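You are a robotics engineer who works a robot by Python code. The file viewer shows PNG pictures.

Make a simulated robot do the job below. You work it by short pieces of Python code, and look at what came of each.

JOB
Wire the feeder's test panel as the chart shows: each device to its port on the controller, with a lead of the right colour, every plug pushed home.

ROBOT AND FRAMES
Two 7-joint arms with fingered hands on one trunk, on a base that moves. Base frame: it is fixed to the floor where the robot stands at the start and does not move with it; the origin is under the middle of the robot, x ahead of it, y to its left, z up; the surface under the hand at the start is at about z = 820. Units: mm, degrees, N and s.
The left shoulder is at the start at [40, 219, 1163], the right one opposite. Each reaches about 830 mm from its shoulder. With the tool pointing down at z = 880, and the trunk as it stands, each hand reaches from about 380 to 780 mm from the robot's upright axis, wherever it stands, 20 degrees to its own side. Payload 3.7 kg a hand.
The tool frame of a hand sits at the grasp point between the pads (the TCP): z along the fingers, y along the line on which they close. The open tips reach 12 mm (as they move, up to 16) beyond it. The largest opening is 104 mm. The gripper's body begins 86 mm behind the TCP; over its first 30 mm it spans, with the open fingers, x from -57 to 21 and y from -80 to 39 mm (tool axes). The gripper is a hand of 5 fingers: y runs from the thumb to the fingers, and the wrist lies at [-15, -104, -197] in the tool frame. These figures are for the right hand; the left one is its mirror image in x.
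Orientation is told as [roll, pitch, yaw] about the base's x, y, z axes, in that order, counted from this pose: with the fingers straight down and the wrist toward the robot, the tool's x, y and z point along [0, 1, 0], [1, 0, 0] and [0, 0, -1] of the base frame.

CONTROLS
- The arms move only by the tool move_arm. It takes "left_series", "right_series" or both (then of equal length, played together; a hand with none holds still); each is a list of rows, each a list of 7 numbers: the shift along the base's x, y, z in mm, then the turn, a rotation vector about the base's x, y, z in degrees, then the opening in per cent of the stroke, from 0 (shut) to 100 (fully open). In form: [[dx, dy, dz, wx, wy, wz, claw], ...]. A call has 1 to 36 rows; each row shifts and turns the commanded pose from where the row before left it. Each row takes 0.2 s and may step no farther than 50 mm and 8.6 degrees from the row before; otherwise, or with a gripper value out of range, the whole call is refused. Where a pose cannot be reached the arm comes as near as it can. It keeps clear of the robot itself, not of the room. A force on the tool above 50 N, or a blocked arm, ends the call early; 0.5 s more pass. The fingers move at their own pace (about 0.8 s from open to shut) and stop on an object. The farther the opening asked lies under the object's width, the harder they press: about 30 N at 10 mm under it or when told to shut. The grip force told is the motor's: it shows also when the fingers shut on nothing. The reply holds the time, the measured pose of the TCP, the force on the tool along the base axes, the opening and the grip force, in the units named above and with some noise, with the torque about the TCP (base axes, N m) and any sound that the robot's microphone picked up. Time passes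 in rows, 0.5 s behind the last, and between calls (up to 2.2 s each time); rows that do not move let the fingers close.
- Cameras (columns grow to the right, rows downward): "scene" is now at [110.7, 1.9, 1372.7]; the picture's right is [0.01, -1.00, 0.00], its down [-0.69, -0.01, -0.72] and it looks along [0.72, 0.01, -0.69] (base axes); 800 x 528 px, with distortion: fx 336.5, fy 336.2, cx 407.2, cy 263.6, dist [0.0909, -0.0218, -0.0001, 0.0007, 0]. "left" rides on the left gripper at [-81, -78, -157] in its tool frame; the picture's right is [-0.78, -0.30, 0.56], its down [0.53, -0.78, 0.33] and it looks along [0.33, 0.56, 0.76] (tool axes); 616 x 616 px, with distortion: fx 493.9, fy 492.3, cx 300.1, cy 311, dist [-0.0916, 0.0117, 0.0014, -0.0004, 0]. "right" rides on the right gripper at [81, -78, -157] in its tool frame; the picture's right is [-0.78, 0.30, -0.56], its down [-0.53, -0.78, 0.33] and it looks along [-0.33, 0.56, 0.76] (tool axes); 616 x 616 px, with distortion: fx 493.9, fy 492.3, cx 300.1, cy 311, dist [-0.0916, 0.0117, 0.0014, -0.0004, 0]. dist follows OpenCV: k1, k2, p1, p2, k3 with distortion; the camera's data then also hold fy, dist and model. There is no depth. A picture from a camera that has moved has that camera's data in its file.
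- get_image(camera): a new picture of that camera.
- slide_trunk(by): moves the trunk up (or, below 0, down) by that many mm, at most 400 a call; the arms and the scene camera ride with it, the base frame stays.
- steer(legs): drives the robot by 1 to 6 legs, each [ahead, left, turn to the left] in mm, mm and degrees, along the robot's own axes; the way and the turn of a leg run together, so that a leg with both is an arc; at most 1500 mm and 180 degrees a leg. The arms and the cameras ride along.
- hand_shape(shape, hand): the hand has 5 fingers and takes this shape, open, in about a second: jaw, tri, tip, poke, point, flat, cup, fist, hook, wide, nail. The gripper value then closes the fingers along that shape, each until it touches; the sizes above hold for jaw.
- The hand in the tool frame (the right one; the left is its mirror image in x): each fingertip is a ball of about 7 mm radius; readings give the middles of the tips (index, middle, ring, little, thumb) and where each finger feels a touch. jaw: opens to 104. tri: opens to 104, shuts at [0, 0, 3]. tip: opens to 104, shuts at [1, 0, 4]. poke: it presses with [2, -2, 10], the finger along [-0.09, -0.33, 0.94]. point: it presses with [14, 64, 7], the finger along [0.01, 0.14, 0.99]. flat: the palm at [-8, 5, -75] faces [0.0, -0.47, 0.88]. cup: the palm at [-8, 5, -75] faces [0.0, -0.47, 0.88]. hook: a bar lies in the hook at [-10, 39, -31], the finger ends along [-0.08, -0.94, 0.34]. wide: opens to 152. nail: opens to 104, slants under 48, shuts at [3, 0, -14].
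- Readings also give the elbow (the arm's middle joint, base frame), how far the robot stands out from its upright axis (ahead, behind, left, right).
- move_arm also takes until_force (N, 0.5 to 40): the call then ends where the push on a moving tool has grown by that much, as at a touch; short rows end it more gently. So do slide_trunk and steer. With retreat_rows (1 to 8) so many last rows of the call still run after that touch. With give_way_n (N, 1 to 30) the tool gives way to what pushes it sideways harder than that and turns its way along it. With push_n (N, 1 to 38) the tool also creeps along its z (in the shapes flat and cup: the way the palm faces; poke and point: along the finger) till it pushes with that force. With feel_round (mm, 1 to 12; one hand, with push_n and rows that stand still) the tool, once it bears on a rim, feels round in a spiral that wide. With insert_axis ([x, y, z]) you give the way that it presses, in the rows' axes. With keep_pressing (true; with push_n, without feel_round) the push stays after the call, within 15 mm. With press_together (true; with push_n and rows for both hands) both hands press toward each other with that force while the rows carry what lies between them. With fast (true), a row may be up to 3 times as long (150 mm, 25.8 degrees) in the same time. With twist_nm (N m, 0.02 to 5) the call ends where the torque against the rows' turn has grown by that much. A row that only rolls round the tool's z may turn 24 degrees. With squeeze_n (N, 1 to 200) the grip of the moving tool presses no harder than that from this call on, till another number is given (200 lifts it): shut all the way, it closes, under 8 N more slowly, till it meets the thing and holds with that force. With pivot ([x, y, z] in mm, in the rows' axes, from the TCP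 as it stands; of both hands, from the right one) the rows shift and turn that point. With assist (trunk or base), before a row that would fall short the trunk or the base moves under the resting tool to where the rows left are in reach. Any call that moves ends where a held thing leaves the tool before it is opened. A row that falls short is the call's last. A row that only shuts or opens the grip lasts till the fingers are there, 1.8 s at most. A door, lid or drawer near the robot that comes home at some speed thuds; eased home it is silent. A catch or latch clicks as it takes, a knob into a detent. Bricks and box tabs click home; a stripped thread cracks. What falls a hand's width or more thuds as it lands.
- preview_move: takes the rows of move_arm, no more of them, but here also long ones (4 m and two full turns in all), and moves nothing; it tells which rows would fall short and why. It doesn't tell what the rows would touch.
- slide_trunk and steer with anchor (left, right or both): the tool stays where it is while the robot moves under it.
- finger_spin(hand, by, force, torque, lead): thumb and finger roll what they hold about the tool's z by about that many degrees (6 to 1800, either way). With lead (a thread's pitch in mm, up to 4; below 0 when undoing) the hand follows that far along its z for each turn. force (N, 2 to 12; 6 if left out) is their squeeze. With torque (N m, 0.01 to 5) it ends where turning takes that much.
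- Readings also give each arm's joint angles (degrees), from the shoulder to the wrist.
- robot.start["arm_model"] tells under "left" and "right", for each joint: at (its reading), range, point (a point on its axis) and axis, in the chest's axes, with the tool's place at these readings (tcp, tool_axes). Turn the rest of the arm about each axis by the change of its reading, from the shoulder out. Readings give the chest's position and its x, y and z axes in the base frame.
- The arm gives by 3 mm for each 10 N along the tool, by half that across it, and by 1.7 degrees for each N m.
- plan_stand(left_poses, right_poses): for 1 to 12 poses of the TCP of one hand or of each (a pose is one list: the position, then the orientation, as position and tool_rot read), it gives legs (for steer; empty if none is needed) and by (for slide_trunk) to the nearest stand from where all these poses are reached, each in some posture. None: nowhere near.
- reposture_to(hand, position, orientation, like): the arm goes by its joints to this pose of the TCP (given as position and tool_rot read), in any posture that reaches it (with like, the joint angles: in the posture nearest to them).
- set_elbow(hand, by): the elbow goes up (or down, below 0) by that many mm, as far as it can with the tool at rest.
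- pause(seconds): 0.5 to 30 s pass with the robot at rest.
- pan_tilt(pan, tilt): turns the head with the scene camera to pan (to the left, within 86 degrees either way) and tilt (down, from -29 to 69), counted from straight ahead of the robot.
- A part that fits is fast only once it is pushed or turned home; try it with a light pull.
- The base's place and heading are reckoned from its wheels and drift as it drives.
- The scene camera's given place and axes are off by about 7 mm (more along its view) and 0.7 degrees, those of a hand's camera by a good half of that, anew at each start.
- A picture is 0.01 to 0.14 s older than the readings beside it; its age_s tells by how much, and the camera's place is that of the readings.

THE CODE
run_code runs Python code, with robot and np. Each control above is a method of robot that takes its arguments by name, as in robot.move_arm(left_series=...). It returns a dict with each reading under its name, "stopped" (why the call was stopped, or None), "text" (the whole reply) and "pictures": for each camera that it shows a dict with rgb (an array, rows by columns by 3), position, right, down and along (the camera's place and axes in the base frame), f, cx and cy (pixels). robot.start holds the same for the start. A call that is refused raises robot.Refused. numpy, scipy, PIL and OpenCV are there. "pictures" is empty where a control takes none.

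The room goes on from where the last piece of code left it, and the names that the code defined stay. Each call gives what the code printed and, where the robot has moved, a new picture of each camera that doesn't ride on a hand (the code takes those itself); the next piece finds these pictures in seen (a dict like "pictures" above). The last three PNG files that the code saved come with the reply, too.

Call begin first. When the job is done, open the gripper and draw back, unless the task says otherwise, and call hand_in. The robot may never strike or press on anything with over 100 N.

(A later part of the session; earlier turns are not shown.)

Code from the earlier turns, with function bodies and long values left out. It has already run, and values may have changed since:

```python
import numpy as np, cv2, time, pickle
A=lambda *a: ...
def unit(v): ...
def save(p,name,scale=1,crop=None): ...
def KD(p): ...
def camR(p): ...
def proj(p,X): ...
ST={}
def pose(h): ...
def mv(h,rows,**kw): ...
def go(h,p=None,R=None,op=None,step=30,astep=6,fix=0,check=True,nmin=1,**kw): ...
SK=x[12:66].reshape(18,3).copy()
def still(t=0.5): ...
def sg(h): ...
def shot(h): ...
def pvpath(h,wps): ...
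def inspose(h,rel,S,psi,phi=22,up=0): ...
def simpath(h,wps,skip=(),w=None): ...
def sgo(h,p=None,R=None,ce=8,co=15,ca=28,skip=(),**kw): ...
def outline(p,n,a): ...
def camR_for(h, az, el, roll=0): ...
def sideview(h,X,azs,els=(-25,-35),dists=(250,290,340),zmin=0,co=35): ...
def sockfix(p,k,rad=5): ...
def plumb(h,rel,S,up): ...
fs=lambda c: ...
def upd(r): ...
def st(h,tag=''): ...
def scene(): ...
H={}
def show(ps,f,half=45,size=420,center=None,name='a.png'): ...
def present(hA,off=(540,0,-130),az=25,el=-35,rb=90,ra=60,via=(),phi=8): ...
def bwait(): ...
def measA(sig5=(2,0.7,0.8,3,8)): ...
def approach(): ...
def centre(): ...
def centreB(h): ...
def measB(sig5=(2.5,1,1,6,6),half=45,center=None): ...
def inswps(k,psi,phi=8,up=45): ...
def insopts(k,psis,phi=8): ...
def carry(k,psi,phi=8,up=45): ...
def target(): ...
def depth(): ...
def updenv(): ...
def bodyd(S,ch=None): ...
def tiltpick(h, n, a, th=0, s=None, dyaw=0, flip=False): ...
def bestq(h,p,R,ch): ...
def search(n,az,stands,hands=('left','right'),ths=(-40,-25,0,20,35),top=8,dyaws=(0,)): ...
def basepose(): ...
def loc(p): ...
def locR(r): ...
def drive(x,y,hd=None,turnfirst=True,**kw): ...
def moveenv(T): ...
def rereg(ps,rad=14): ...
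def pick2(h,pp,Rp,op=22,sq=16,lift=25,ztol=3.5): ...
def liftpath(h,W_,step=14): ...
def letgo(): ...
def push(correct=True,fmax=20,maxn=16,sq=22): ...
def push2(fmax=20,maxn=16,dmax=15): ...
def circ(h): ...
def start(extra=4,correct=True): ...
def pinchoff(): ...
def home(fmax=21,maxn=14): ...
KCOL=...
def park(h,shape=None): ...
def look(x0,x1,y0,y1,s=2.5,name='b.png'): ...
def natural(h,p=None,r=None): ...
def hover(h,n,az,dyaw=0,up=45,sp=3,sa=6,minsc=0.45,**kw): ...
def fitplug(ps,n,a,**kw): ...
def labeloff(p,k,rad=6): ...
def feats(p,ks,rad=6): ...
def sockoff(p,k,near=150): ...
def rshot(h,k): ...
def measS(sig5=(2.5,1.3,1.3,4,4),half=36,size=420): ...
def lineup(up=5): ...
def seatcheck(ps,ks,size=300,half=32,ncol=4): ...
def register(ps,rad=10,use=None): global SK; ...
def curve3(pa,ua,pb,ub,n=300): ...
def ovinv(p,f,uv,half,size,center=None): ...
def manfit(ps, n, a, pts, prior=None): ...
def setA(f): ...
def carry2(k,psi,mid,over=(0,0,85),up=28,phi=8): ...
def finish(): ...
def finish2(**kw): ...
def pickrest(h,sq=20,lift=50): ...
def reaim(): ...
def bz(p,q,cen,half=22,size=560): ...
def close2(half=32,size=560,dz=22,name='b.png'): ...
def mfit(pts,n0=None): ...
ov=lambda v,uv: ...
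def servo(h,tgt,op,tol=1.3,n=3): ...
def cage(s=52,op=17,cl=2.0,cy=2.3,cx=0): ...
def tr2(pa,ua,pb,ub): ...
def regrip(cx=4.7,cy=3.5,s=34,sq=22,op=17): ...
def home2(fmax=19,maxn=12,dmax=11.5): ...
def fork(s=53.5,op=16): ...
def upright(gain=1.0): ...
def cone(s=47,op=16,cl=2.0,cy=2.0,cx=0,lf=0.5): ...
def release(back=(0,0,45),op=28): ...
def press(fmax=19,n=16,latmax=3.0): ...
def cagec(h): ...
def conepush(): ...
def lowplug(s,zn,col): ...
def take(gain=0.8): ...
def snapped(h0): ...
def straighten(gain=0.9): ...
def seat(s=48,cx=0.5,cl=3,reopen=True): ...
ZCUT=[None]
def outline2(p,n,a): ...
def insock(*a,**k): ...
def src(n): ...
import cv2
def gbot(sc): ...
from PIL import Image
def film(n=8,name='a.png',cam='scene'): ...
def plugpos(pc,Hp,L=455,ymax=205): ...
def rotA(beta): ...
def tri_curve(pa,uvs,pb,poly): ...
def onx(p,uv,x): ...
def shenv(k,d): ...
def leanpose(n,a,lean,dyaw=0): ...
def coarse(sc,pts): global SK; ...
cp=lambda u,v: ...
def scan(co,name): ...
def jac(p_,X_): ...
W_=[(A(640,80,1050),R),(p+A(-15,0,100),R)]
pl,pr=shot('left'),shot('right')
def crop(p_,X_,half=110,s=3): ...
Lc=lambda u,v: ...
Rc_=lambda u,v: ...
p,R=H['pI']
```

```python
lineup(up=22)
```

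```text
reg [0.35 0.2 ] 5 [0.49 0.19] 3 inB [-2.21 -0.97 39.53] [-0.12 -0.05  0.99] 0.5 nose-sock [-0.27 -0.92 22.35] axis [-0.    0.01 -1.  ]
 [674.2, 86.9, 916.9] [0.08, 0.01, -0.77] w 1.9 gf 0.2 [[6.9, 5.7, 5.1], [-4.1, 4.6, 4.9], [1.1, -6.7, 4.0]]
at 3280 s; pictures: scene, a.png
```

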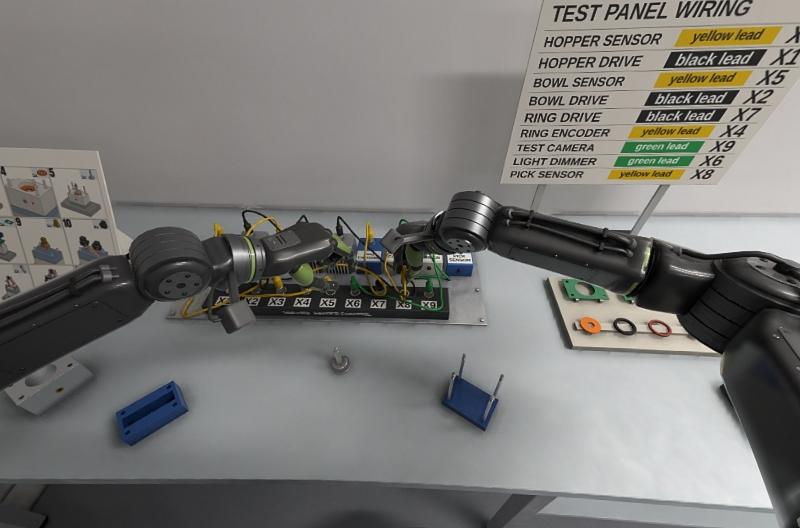

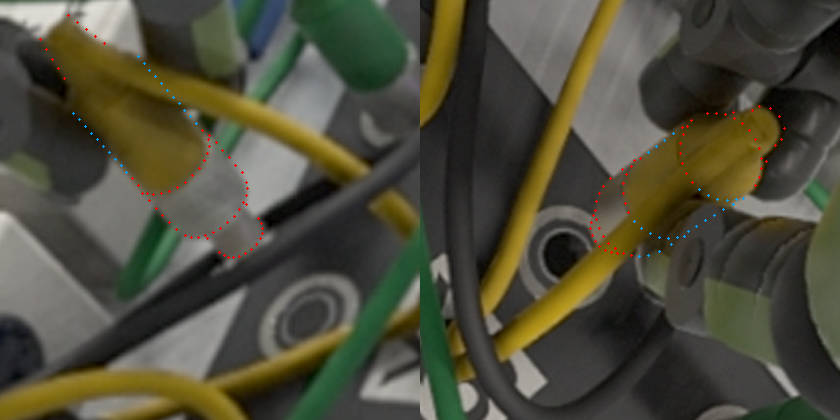

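```python
lineup()
```

```text
reg [0.28 0.32] 3 [ 0.28 -0.16] 3 inB [-2.32 -2.53 40.78] [-0.1  -0.07  0.99] 0.55 nose-sock [-0.45  1.82  4.81] axis [-0.02  0.03 -1.  ]
 [675.1, 89.7, 900.7] [0.62, -0.3, 0.45] w 1.9 gf 0.6 [[7.1, 5.9, 4.6], [-3.8, 4.0, 4.8], [0.3, -7.0, 4.5]]
at 3282 s; pictures: scene, a.png
```

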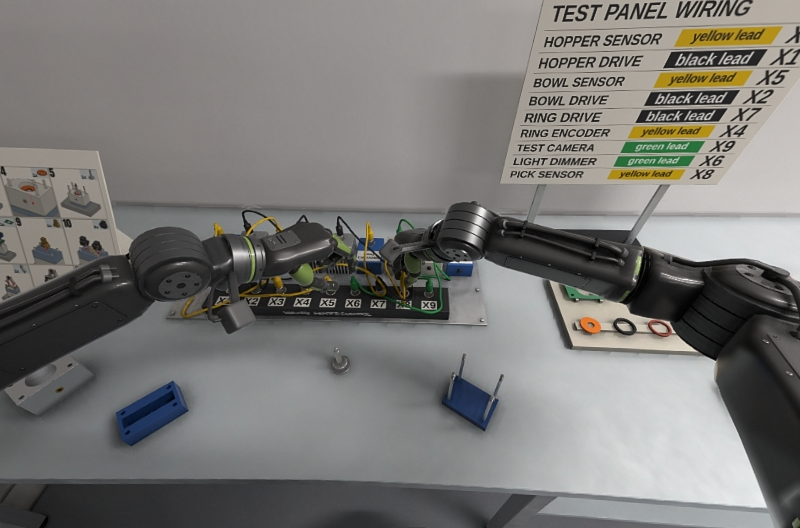

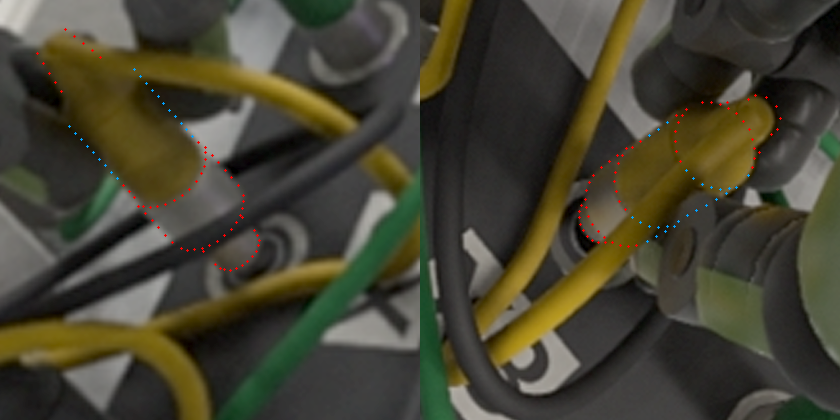

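```python
mv('right',[[0.3,-1.7,0,0,0,0,2.5],[0,0,0,0,0,0,2.5]]); still(); st('right')
measS(half=30,size=500)
```

```text
[674.0, 88.2, 900.2] [0.24, 0.05, 0.12] w 1.9 gf 0.6 [[6.9, 5.9, 5.2], [-3.9, 4.0, 4.2], [-0.1, -7.5, 3.7]] 
reg [0.29 0.18] 3 [-0.11  1.39] 3 inB [-1.09 -1.73 40.17] [-0.09 -0.07  0.99] 0.5 nose-sock [-0.95 -0.39  5.08] axis [-0.03  0.02 -1.  ]
at 3283 s; pictures: scene, a.png
```

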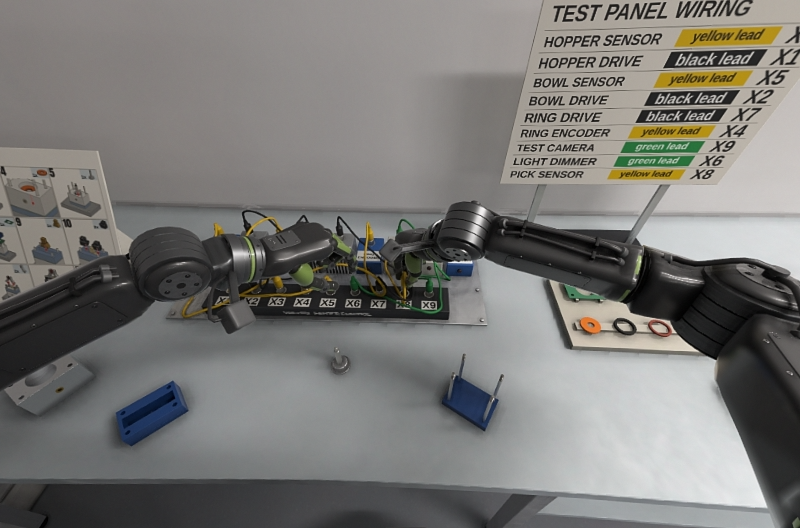

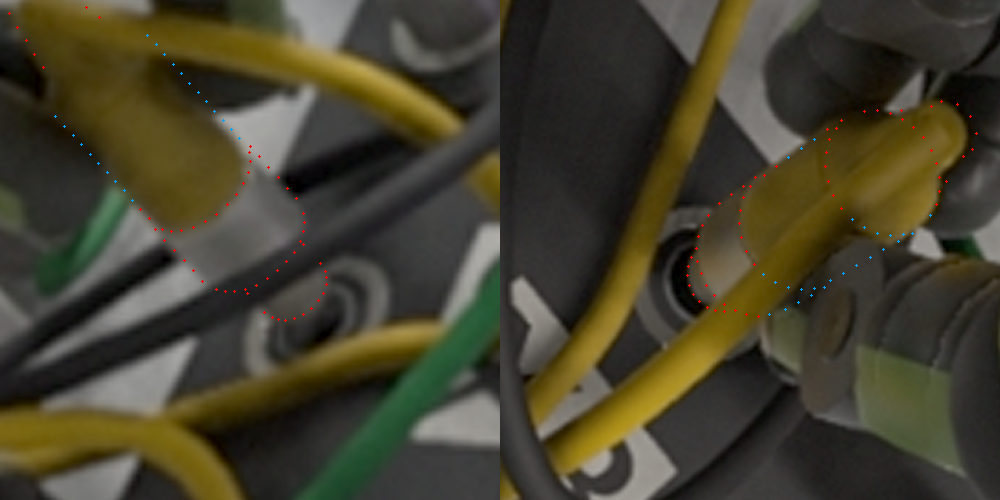

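```python
mv('right',[[0.55,0.1,0,0,0,0,2.5],[0,0,0,0,0,0,2.5]])
start(extra=-0.8,correct=False)
```

```text
1.6:[0.6, -0.4, 2.3] 3.2:[0.4, 0.0, 3.2] 3.2:[0.6, -0.2, 3.6] 5.5:[-0.2, -0.6, 3.8]
 [675.1, 87.4, 889.6] [-0.23, -0.63, 3.84] w 2.1 gf 1.1 [[7.9, 6.2, 5.2], [-4.2, 4.4, 3.8], [-0.6, -7.3, 3.9]] 
in socket: depth 2.1 axis [-0.03  0.06 -1.  ] 0.51 3 3
at 3288 s; pictures: scene, a.png
```

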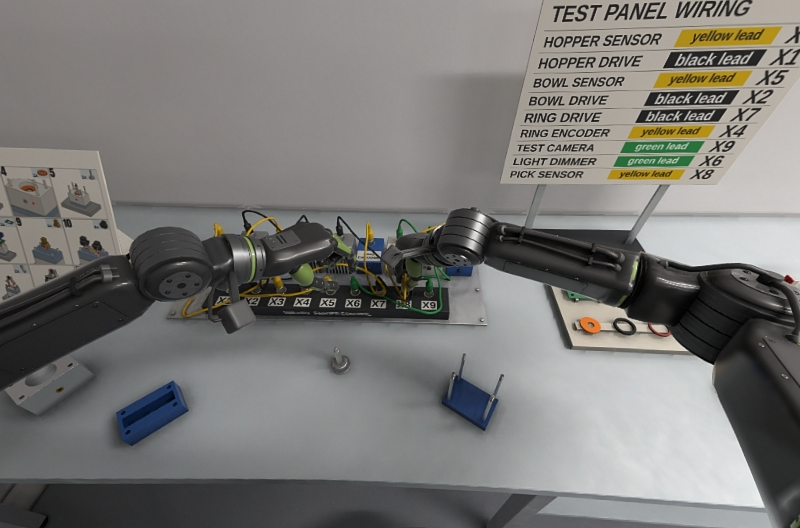

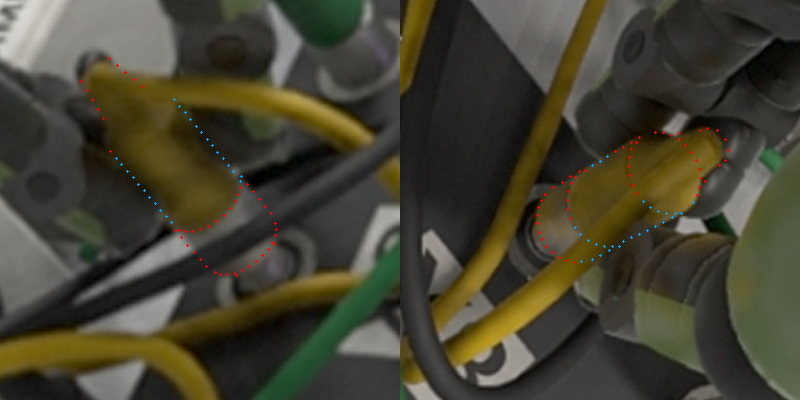

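```python
Z=[0,0,0,0,0,0,2.5]
mv('right',[[0,0,0.5,0,0,0,2.5]]*2)
for o in [8,2.5]: mv('right',[[0,0,0,0,0,0,o]]*3,squeeze_n=25); st('right',str(o)); print('   ',A(ST['right_fingertips'])[[0,1,4]].tolist())
for i in range(4):
    F=A(ST['right_mean force']); lat=np.clip(F[:2]*0.4,-0.8,0.8)*(np.abs(F[:2])>0.7)
    mv('right',[[lat[0]/2,lat[1]/2,-1,0,0,0,2.5]]*2+[Z,Z]); st('right')
    if A(ST['right_mean force'])[2]>6.5: break
insock(d0=4)
```

```text
8 [674.6, 87.2, 887.4] [0.07, -0.04, 1.0] w 9.7 gf 4.0 [[5.1, 7.0, 3.4], [-3.4, 7.5, 4.0], [-1.4, -6.4, 4.0]] 
    [[8.7, 12.3, 4.9], [-9.0, 10.8, 4.0], [-0.9, -12.8, 3.6]]
2.5 [674.4, 86.9, 888.7] [-0.04, 0.27, 0.32] w 5.5 gf 7.7 [[5.7, 6.5, 4.4], [-5.3, 6.0, 4.1], [-1.0, -5.1, 2.3]] 
    [[8.7, 11.1, 4.8], [-8.6, 9.4, 4.0], [-0.2, -9.8, 2.3]]
 [674.6, 87.4, 888.3] [-0.29, -0.36, 3.1] w 5.5 gf 8.6 [[6.2, 7.1, 3.8], [-5.8, 5.7, 3.6], [-1.2, -4.8, 3.0]] 
 [674.9, 87.5, 887.3] [-0.08, -0.72, 4.86] w 2.9 gf 2.7 [[5.6, 6.9, 3.5], [-5.1, 6.2, 4.0], [-0.9, -5.1, 3.2]] 
 [674.4, 87.6, 884.0] [-0.17, 0.03, 5.09] w 2.8 gf 0.6 [[6.2, 5.6, 3.7], [-4.5, 4.9, 4.0], [-1.3, -6.9, 4.1]] 
 [675.4, 87.7, 883.7] [-0.01, 0.2, 4.25] w 2.6 gf 0.6 [[6.5, 6.0, 3.6], [-5.0, 4.9, 4.1], [-0.7, -5.3, 4.1]] 
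in socket: depth 3.1 axis [-0.03  0.04 -1.  ] 0.52 3 3
at 3296 s; pictures: scene, a.png
```

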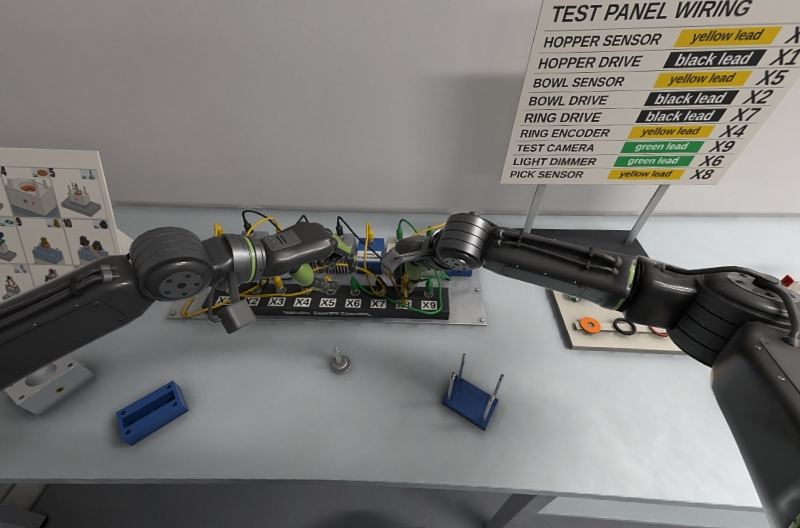

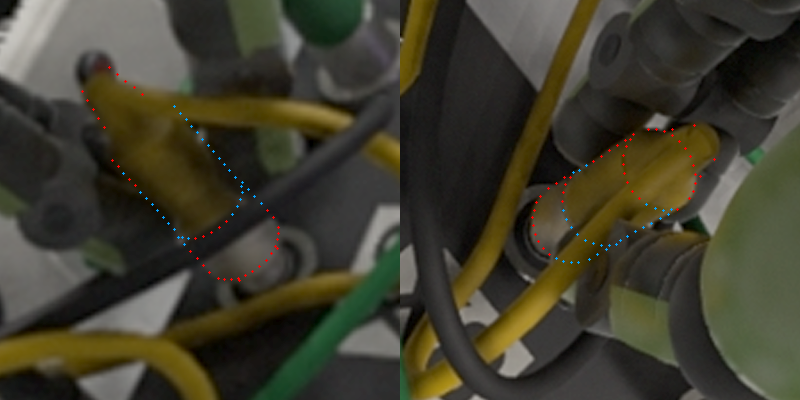

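```python
print(seat())
```

```text
in socket: depth 1.8 axis [-0.03  0.04 -1.  ] 0.56 3 3
placed [674.1, 86.6, 903.5] [0.4, 0.3, -0.4] w 13.8 gf 0.0 [] 
   tgt [673.33  87.08 903.58]
10% [674.3, 86.7, 903.9] [0.26, 0.15, 0.12] w 9.3 gf 0.1 [[6.5, 9.2, 8.3]] 
    [[8.8, 11.4, 4.7], [-9.1, 12.2, 4.6], [-0.1, -12.5, 3.1]]
6% [674.3, 86.5, 903.9] [0.41, -0.05, 0.5] w 7.6 gf 5.2 [[5.4, 6.1, 5.4], [-4.6, 7.1, 10.5], [-0.5, -4.3, 5.9]] 
    [[8.5, 7.9, 3.8], [-8.8, 8.7, 2.5], [1.1, -8.1, 2.3]]
3% [673.9, 86.4, 904.6] [0.76, -0.41, 1.63] w 3.7 gf 4.8 [[5.4, 5.0, 5.8], [-4.5, 6.0, 10.5], [1.7, -3.5, 5.0]] 
    [[8.8, 7.0, 3.2], [-8.3, 9.2, 4.4], [1.2, -6.5, 2.1]]
in socket: depth 1.8 axis [-0.01  0.04 -1.  ] 0.46 3 3
moved [-0.3  1.7  0. ] [672.2, 88.6, 905.1] [0.9, -0.67, 3.04] w 1.4 gf 0.7 [[5.0, 4.2, 5.7], [-4.7, 5.2, 11.4], [-1.4, -6.3, 8.2]] 
  >> heard snap
904.6:[0.9, -0.2, 5.8] 903.1:[0.2, -1.1, 8.6] 902.9:[0.5, -0.8, 9.0] 902.6:[0.1, -0.4, 10.3] 901.3:[-0.2, -0.7, 11.6] 896.9:[0.3, -0.3, 9.3] 896.4:[0.6, -1.1, 11.0] 897.8:[-0.3, -1.6, 14.1]
 [672.7, 88.2, 897.8] [-0.34, -1.58, 14.12] w 1.0 gf 0.4 [[6.2, 4.4, 7.8], [-5.5, 4.7, 9.7], [-1.5, -5.7, 6.9]] 
SNAP
896.4:[-0.7, -0.8, 15.3]
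 [673.0, 89.8, 896.4] [-0.69, -0.8, 15.3] w 0.9 gf 0.6 [[6.3, 4.1, 7.3], [-5.1, 4.0, 7.5], [-1.5, -7.6, 4.7]] 
no snap
True
at 3313 s; pictures: scene, a.png, b.png
```

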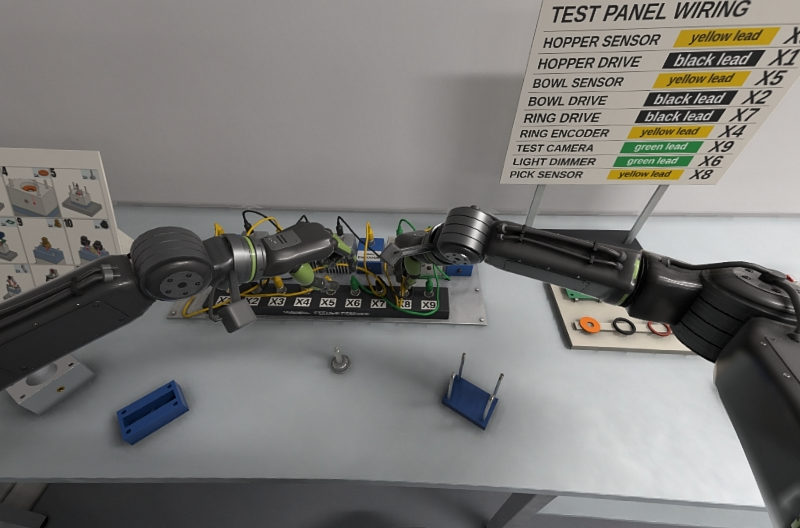

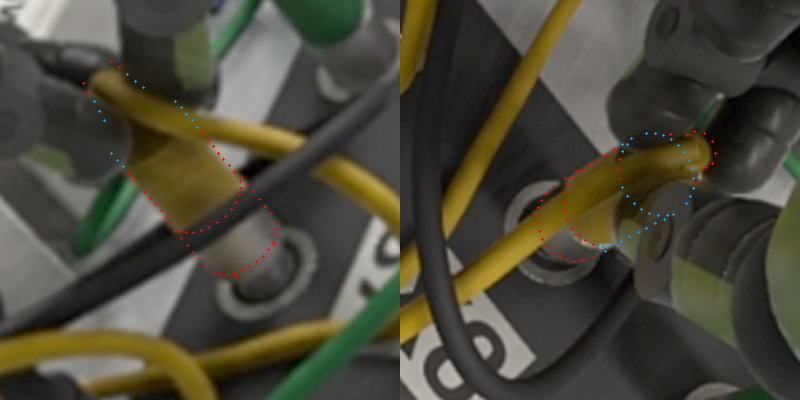

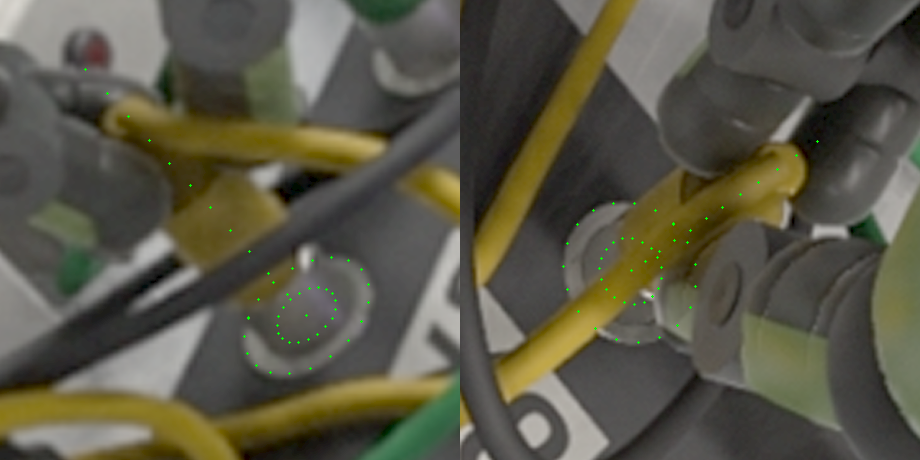

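```python
release(back=(0,-6,58),op=20)
p,R=pose('right'); go('right',p+A(-15,-10,55),step=10)
p,R=pose('left'); go('left',p+A(-10,10,55),step=12)
park('right'); park('left')
sc=scene(); im=Image.fromarray(sc['rgb']).crop((170,190,500,340)).resize((1320,600),Image.LANCZOS); save(np.array(im),'b.png')
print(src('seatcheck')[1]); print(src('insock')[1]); print('ZCUT' in globals() and ZCUT, KCOL)
```

```text
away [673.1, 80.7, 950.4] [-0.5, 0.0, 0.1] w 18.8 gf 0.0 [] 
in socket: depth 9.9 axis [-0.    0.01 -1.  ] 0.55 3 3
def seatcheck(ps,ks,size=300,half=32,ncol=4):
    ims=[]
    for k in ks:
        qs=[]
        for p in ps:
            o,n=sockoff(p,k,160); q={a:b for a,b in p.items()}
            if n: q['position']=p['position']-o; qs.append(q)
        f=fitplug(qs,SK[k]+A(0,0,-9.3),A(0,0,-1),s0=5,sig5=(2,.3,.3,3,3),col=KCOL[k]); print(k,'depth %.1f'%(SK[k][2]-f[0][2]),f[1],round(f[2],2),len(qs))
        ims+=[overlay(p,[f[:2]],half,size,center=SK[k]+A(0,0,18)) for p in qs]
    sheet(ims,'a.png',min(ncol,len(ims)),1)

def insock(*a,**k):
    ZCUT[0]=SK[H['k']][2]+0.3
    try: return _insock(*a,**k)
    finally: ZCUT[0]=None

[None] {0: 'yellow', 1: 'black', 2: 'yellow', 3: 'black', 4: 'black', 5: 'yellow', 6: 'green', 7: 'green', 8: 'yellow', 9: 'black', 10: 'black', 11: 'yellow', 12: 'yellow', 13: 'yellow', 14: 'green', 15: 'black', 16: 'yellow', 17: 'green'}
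at 3328 s; pictures: scene, a.png, b.png
```

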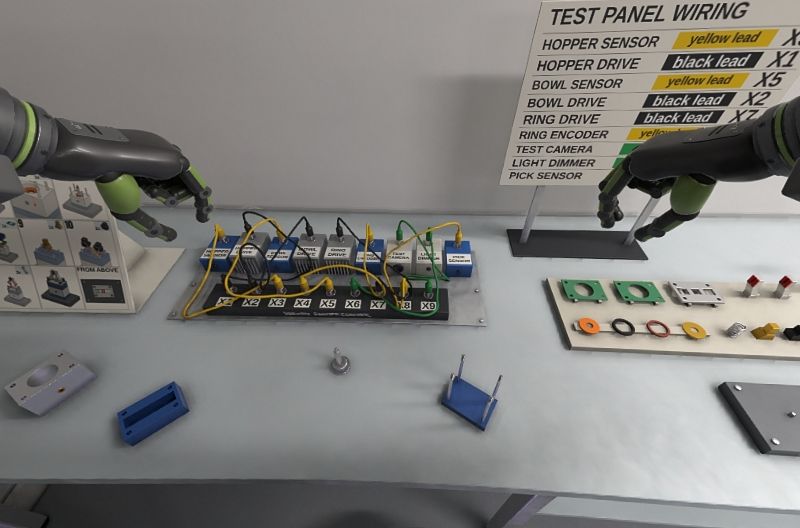

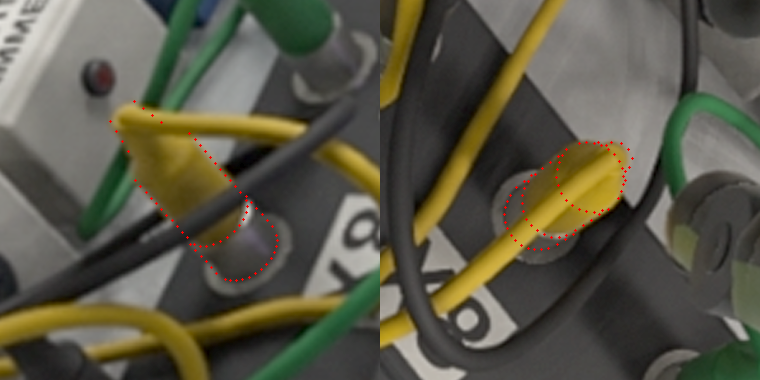

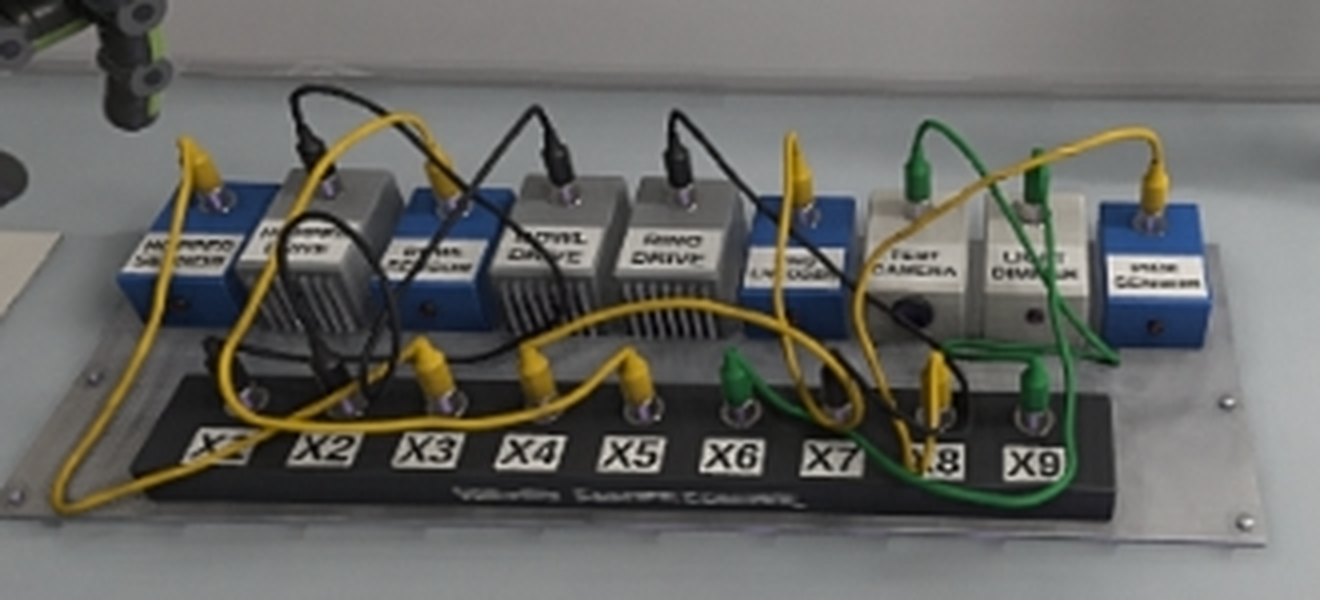

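```python
VW=[]
def lowview(h,X_,azs,els=(-14,-20),dists=(290,330,380),zmin=935):
    ok_=sideview(h,X_,azs,els=els,zmin=zmin,dists=dists)
    if ok_: VW.append(shot(h))
    return ok_
lowview('right',(SK[15]+SK[16])/2+A(0,0,20),[10,20,0],els=(-16,-22,-28))
lowview('right',SK[7]+A(0,0,20),[10,20,0],els=(-16,-22,-28),dists=(330,380),zmin=975)
save(np.hstack([v['rgb'] for v in VW]),'a.png')
```

```text
view 330 10 -22 -25
view 380 10 -22 -25
at 3335 s; pictures: scene, a.png
```

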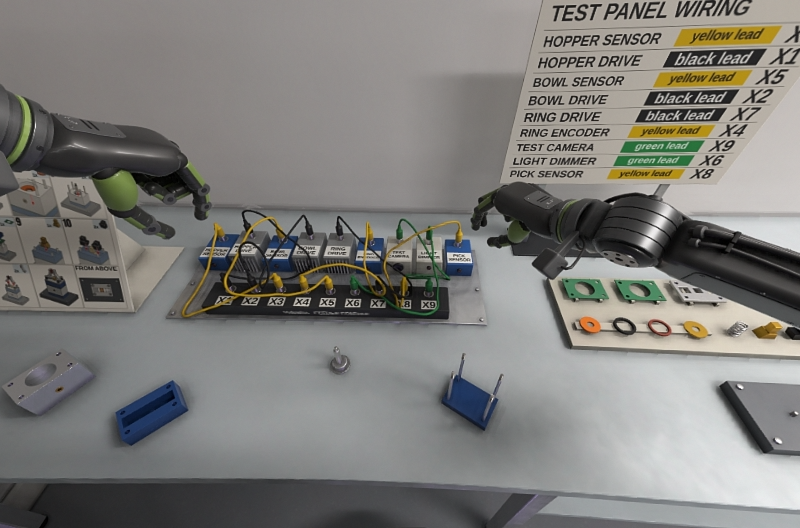

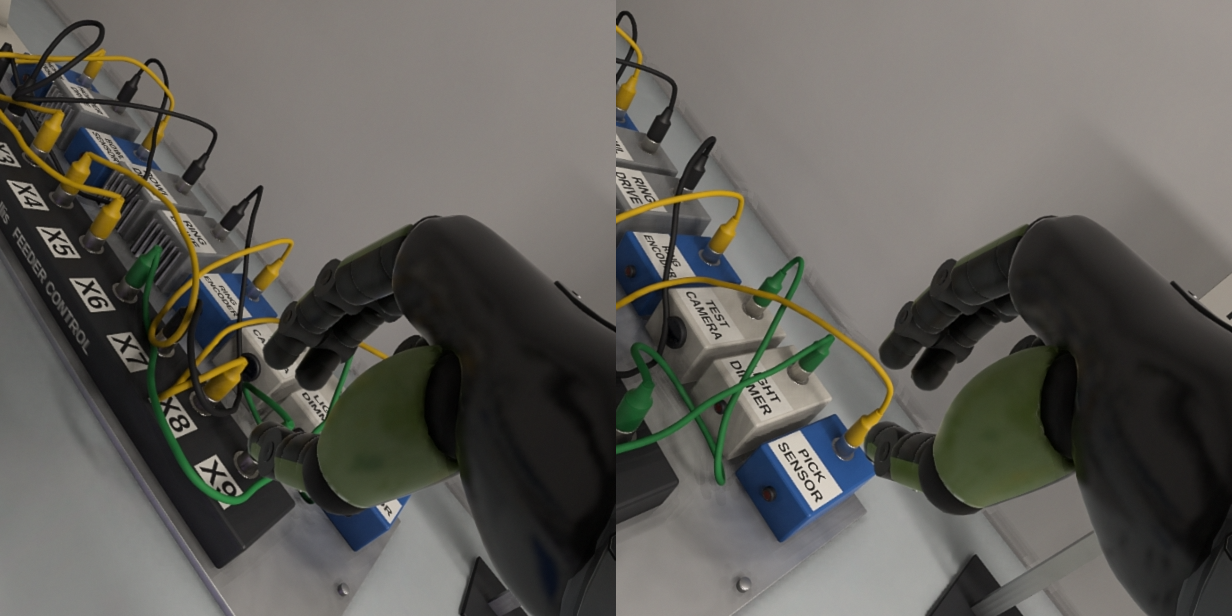

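```python
def lift(h,z=1030):
    p_,R_=pose(h)
    if p_[2]<z: sgo(h,A(p_[0]-15,p_[1],z),R_)
lift('right',1020)
lowview('right',SK[5]+A(0,0,20),[15,25,5],els=(-24,-30),dists=(300,340,380),zmin=975); lift('right')
lowview('right',SK[3]+A(0,0,20),[15,25,5],els=(-24,-30),dists=(300,340,380),zmin=985); lift('right')
lowview('right',SK[14]+A(0,0,20),[5,15,-5],els=(-20,-26),dists=(290,330,380),zmin=945); lift('right')
lowview('right',SK[12]+A(0,0,20),[10,20,0],els=(-20,-26),dists=(290,330,380),zmin=950); lift('right')
park('right')
save(np.vstack([np.hstack([v['rgb'] for v in VW[-4:-2]]),np.hstack([v['rgb'] for v in VW[-2:]])]),'a.png'); print(len(VW))
```

```text
view 380 15 -24 -25
view 340 15 -30 -25
view 330 5 -26 -25
view 380 10 -20 -25
6
at 3351 s; pictures: scene, a.png
```

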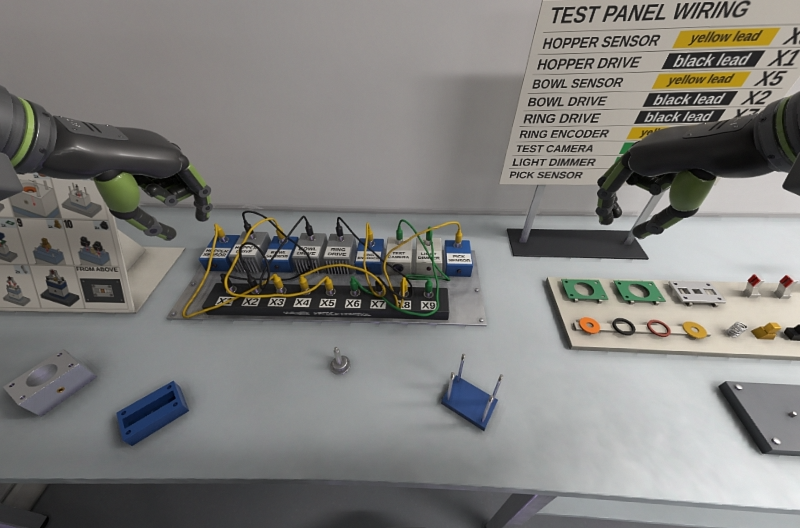

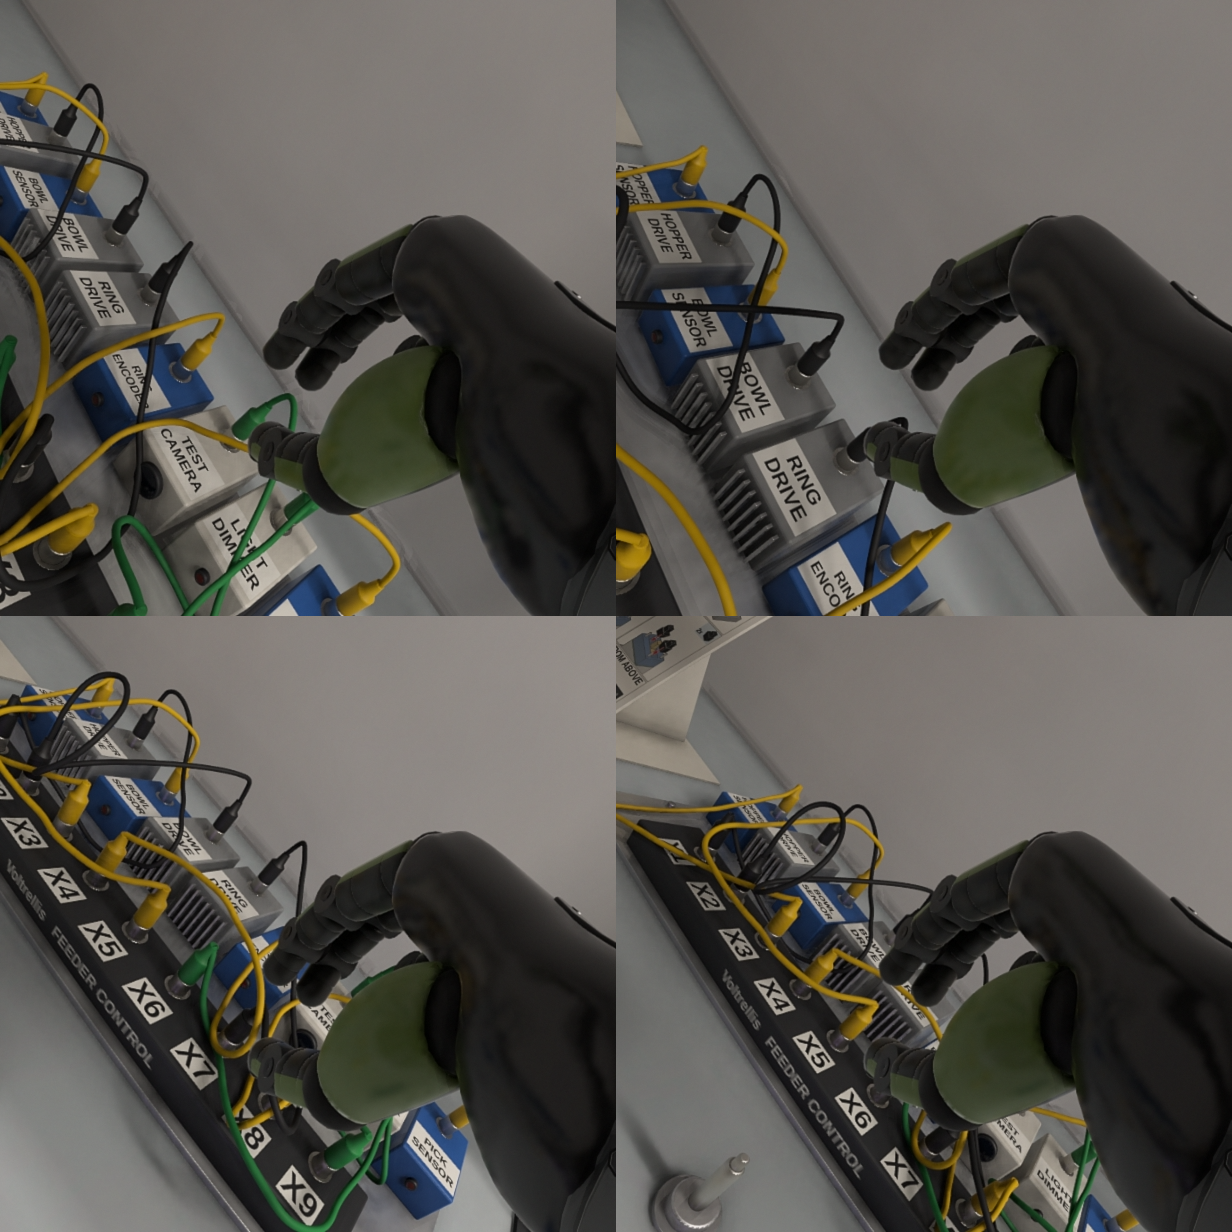

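```python
n0_=len(VW)
lowview('left',SK[10]+A(0,0,20),[-15,-25,-5],els=(-22,-28),dists=(290,330,380),zmin=965); lift('left')
lowview('left',SK[1]+A(0,0,20),[-15,-25,-5],els=(-26,-32),dists=(300,340,380),zmin=995); lift('left',1040)
lowview('left',SK[4]+A(0,0,20),[-25,-35,-15],els=(-26,-32),dists=(300,340,380),zmin=990); lift('left',1040)
lowview('left',SK[15]+A(0,0,20),[-20,-30,-10],els=(-22,-28),dists=(290,330,380),zmin=950); lift('left')
lowview('left',SK[7]+A(0,0,20),[-25,-35,-15],els=(-26,-32),dists=(300,340,380),zmin=975); lift('left')
park('left')
L_=[v['rgb'] for v in VW[n0_:]]; L_+=[np.zeros_like(L_[0])]*(6-len(L_))
save(cv2.resize(np.vstack([np.hstack(L_[:3]),np.hstack(L_[3:6])]),None,fx=0.8,fy=0.8,interpolation=cv2.INTER_AREA),'a.png'); print(len(VW))
```

```text
view 380 -15 -22 25
view 380 -15 -26 25
view 340 -25 -32 25
view 330 -20 -28 25
view 340 -25 -32 25
11
at 3371 s; pictures: scene, a.png
```

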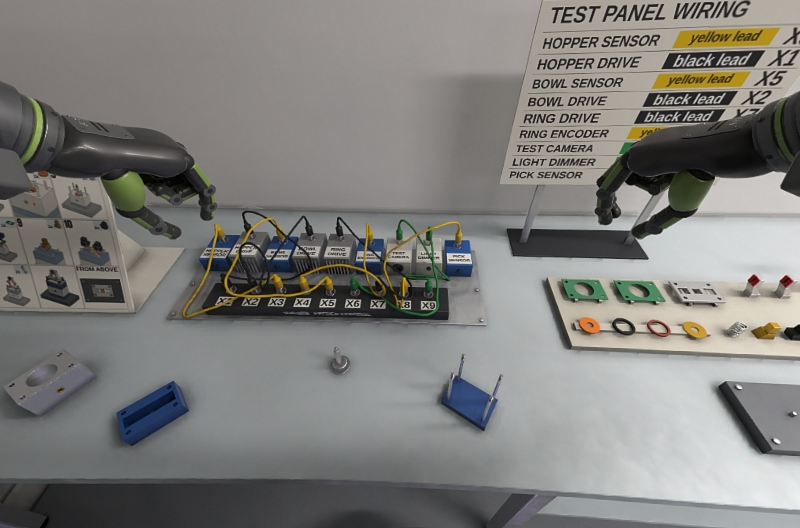

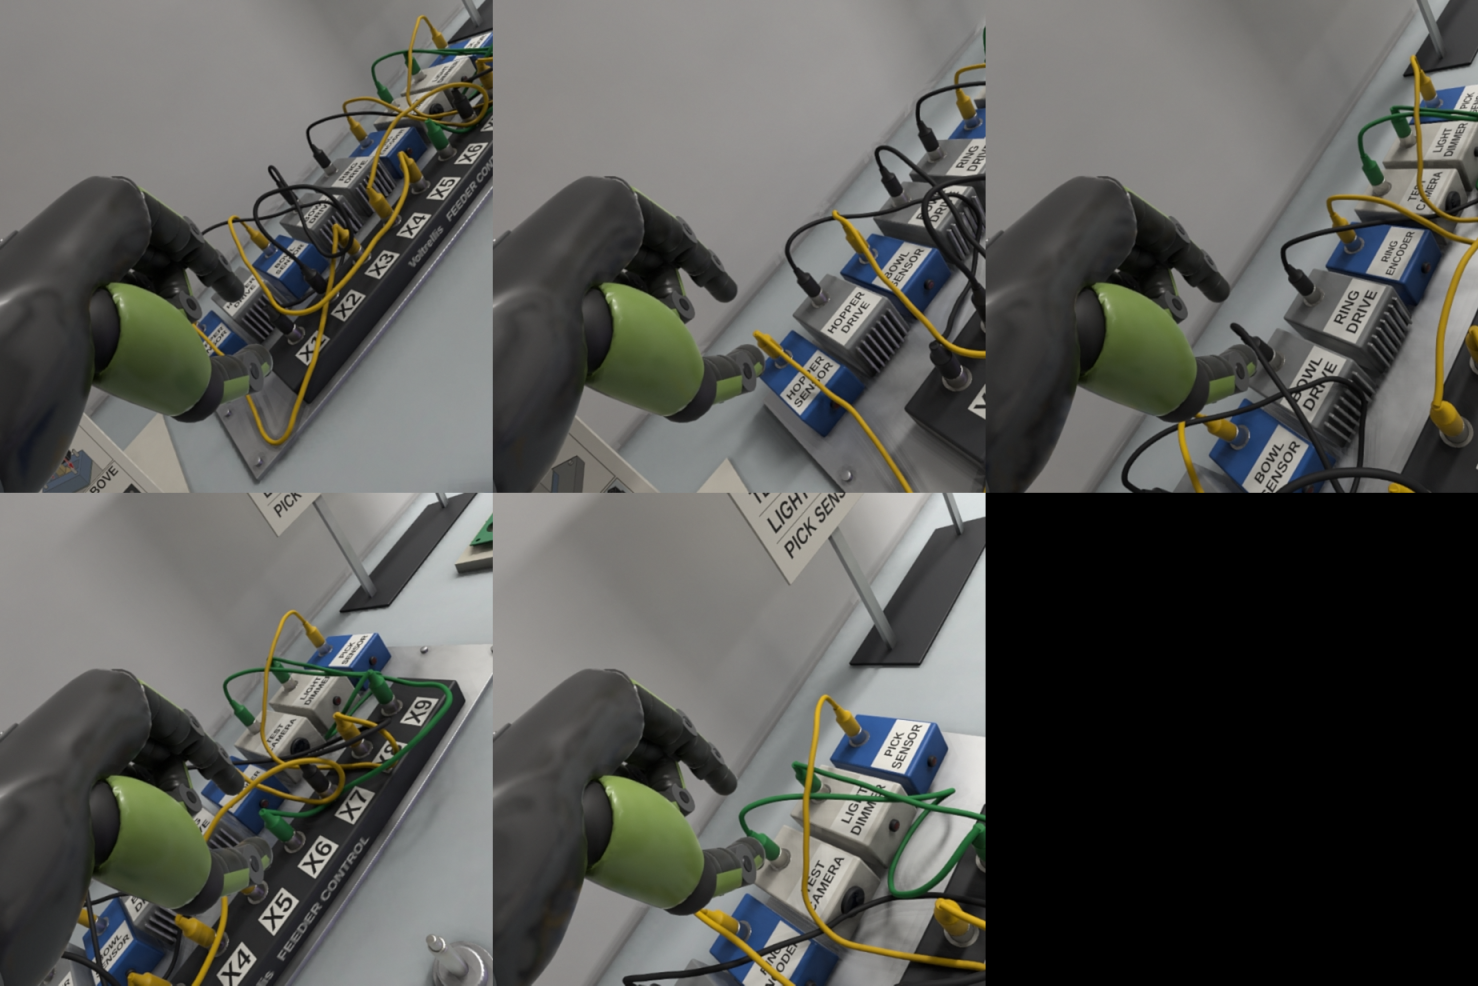

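```python
def visible(p_,k):
    for dz in (0,25,50):
        u_=np.ravel(proj(p_,SK[k]+A(0,0,dz)))
        if not (18<u_[0]<598 and 18<u_[1]<598): return False
    o_=A(p_['position']); 
    for dz in (0,20,45):
        d_=SK[k]+A(0,0,dz)-o_; L0=np.linalg.norm(d_); d_/=L0; S_=p_['occ']; v_=S_[:,:3]-o_; t_=v_@d_
        if np.any((t_>40)&(t_<L0)&(np.linalg.norm(v_-t_[:,None]*d_,axis=1)<S_[:,3]*0.85+2)): return False
    return True
def upright(p_,k,s=6,w=17,z0=-10,z1=52,marks=True):
    o_=A(p_['position']); d_=unit(SK[k]+A(0,0,10)-o_); ex=unit(np.cross(d_,A(0,0,1))); ez=np.cross(ex,d_)
    xs=np.arange(-w*s,w*s)/s; zs=z1-np.arange((z1-z0)*s)/s
    G=SK[k]+xs[None,:,None]*ex+zs[:,None,None]*ez
    K_,D_=KD(p_); Pc=(G.reshape(-1,3)-o_)@camR(p_)
    U=cv2.projectPoints(Pc,np.zeros(3),np.zeros(3),K_,D_)[0].reshape(G.shape[0],G.shape[1],2).astype(np.float32)
    im_=cv2.remap(p_['rgb'],U[...,0],U[...,1],cv2.INTER_CUBIC); im_=np.clip(255*(im_/255.)**0.7*1.1,0,255).astype(np.uint8)
    if marks:
        f_=-unit(A(d_[0],d_[1],0))
        for r_,z_,col_ in ((9.8,0,(255,0,0)),(7.4,11.3,(0,255,255))):
            for t_ in range(-90,91,30):
                q_=r_*(f_*np.cos(np.radians(t_))+ex*np.sin(np.radians(t_)))+A(0,0,z_); cv2.circle(im_,(int((q_@ex+w)*s),int((z1-q_@ez)*s)),1,col_,-1)
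    cv2.putText(im_,('k%d'%k if k<9 else 'X%d'%(k-8)),(3,16),0,0.55,(255,255,255),2)
    return im_
VK={}
for k in range(18):
    L_=[]
    for j,v in enumerate(VW):
        if not visible(v,k): continue
        dist=np.linalg.norm(A(v['position'])-SK[k])
        if dist>430: continue
        o,n=sockoff(v,k,160)
        if n:
            q=dict(v); q['position']=v['position']-o; q['occ']=v['occ']-np.r_[o,0]; L_.append((dist,j,q))
    L_.sort(key=lambda x:x[0]); VK[k]=L_; print(k,[(j,int(d)) for d,j,q in L_])
def sheetk(ks,name,nv=3):
    rows=[]
    for r_ in range(nv):
        rows.append(np.hstack([upright(VK[k][r_][2],k,s=5,w=16,z1=42) if r_<len(VK[k]) else np.zeros((260,160,3),np.uint8) for k in ks]))
    save(np.vstack(rows),name)
sheetk(range(9),'a.png'); sheetk(range(9,18),'b.png')
```

```text
0 [(7, 395)]
1 [(7, 393)]
2 [(3, 390), (7, 419)]
3 [(3, 355)]
4 [(8, 359), (2, 415)]
5 [(8, 391), (2, 393)]
6 [(2, 371), (1, 420), (8, 420)]
7 [(10, 355), (1, 395)]
8 [(10, 384)]
9 [(7, 324), (6, 387)]
10 [(6, 393)]
11 [(6, 405), (4, 408), (5, 413)]
12 [(8, 299), (4, 382), (5, 395), (6, 423)]
13 [(4, 361), (5, 383), (0, 401)]
14 [(9, 336), (4, 346), (0, 374)]
15 [(4, 338), (9, 344), (0, 353)]
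16 [(0, 338), (9, 359)]
17 [(9, 380)]
at 3371 s; pictures: a.png, b.png
```

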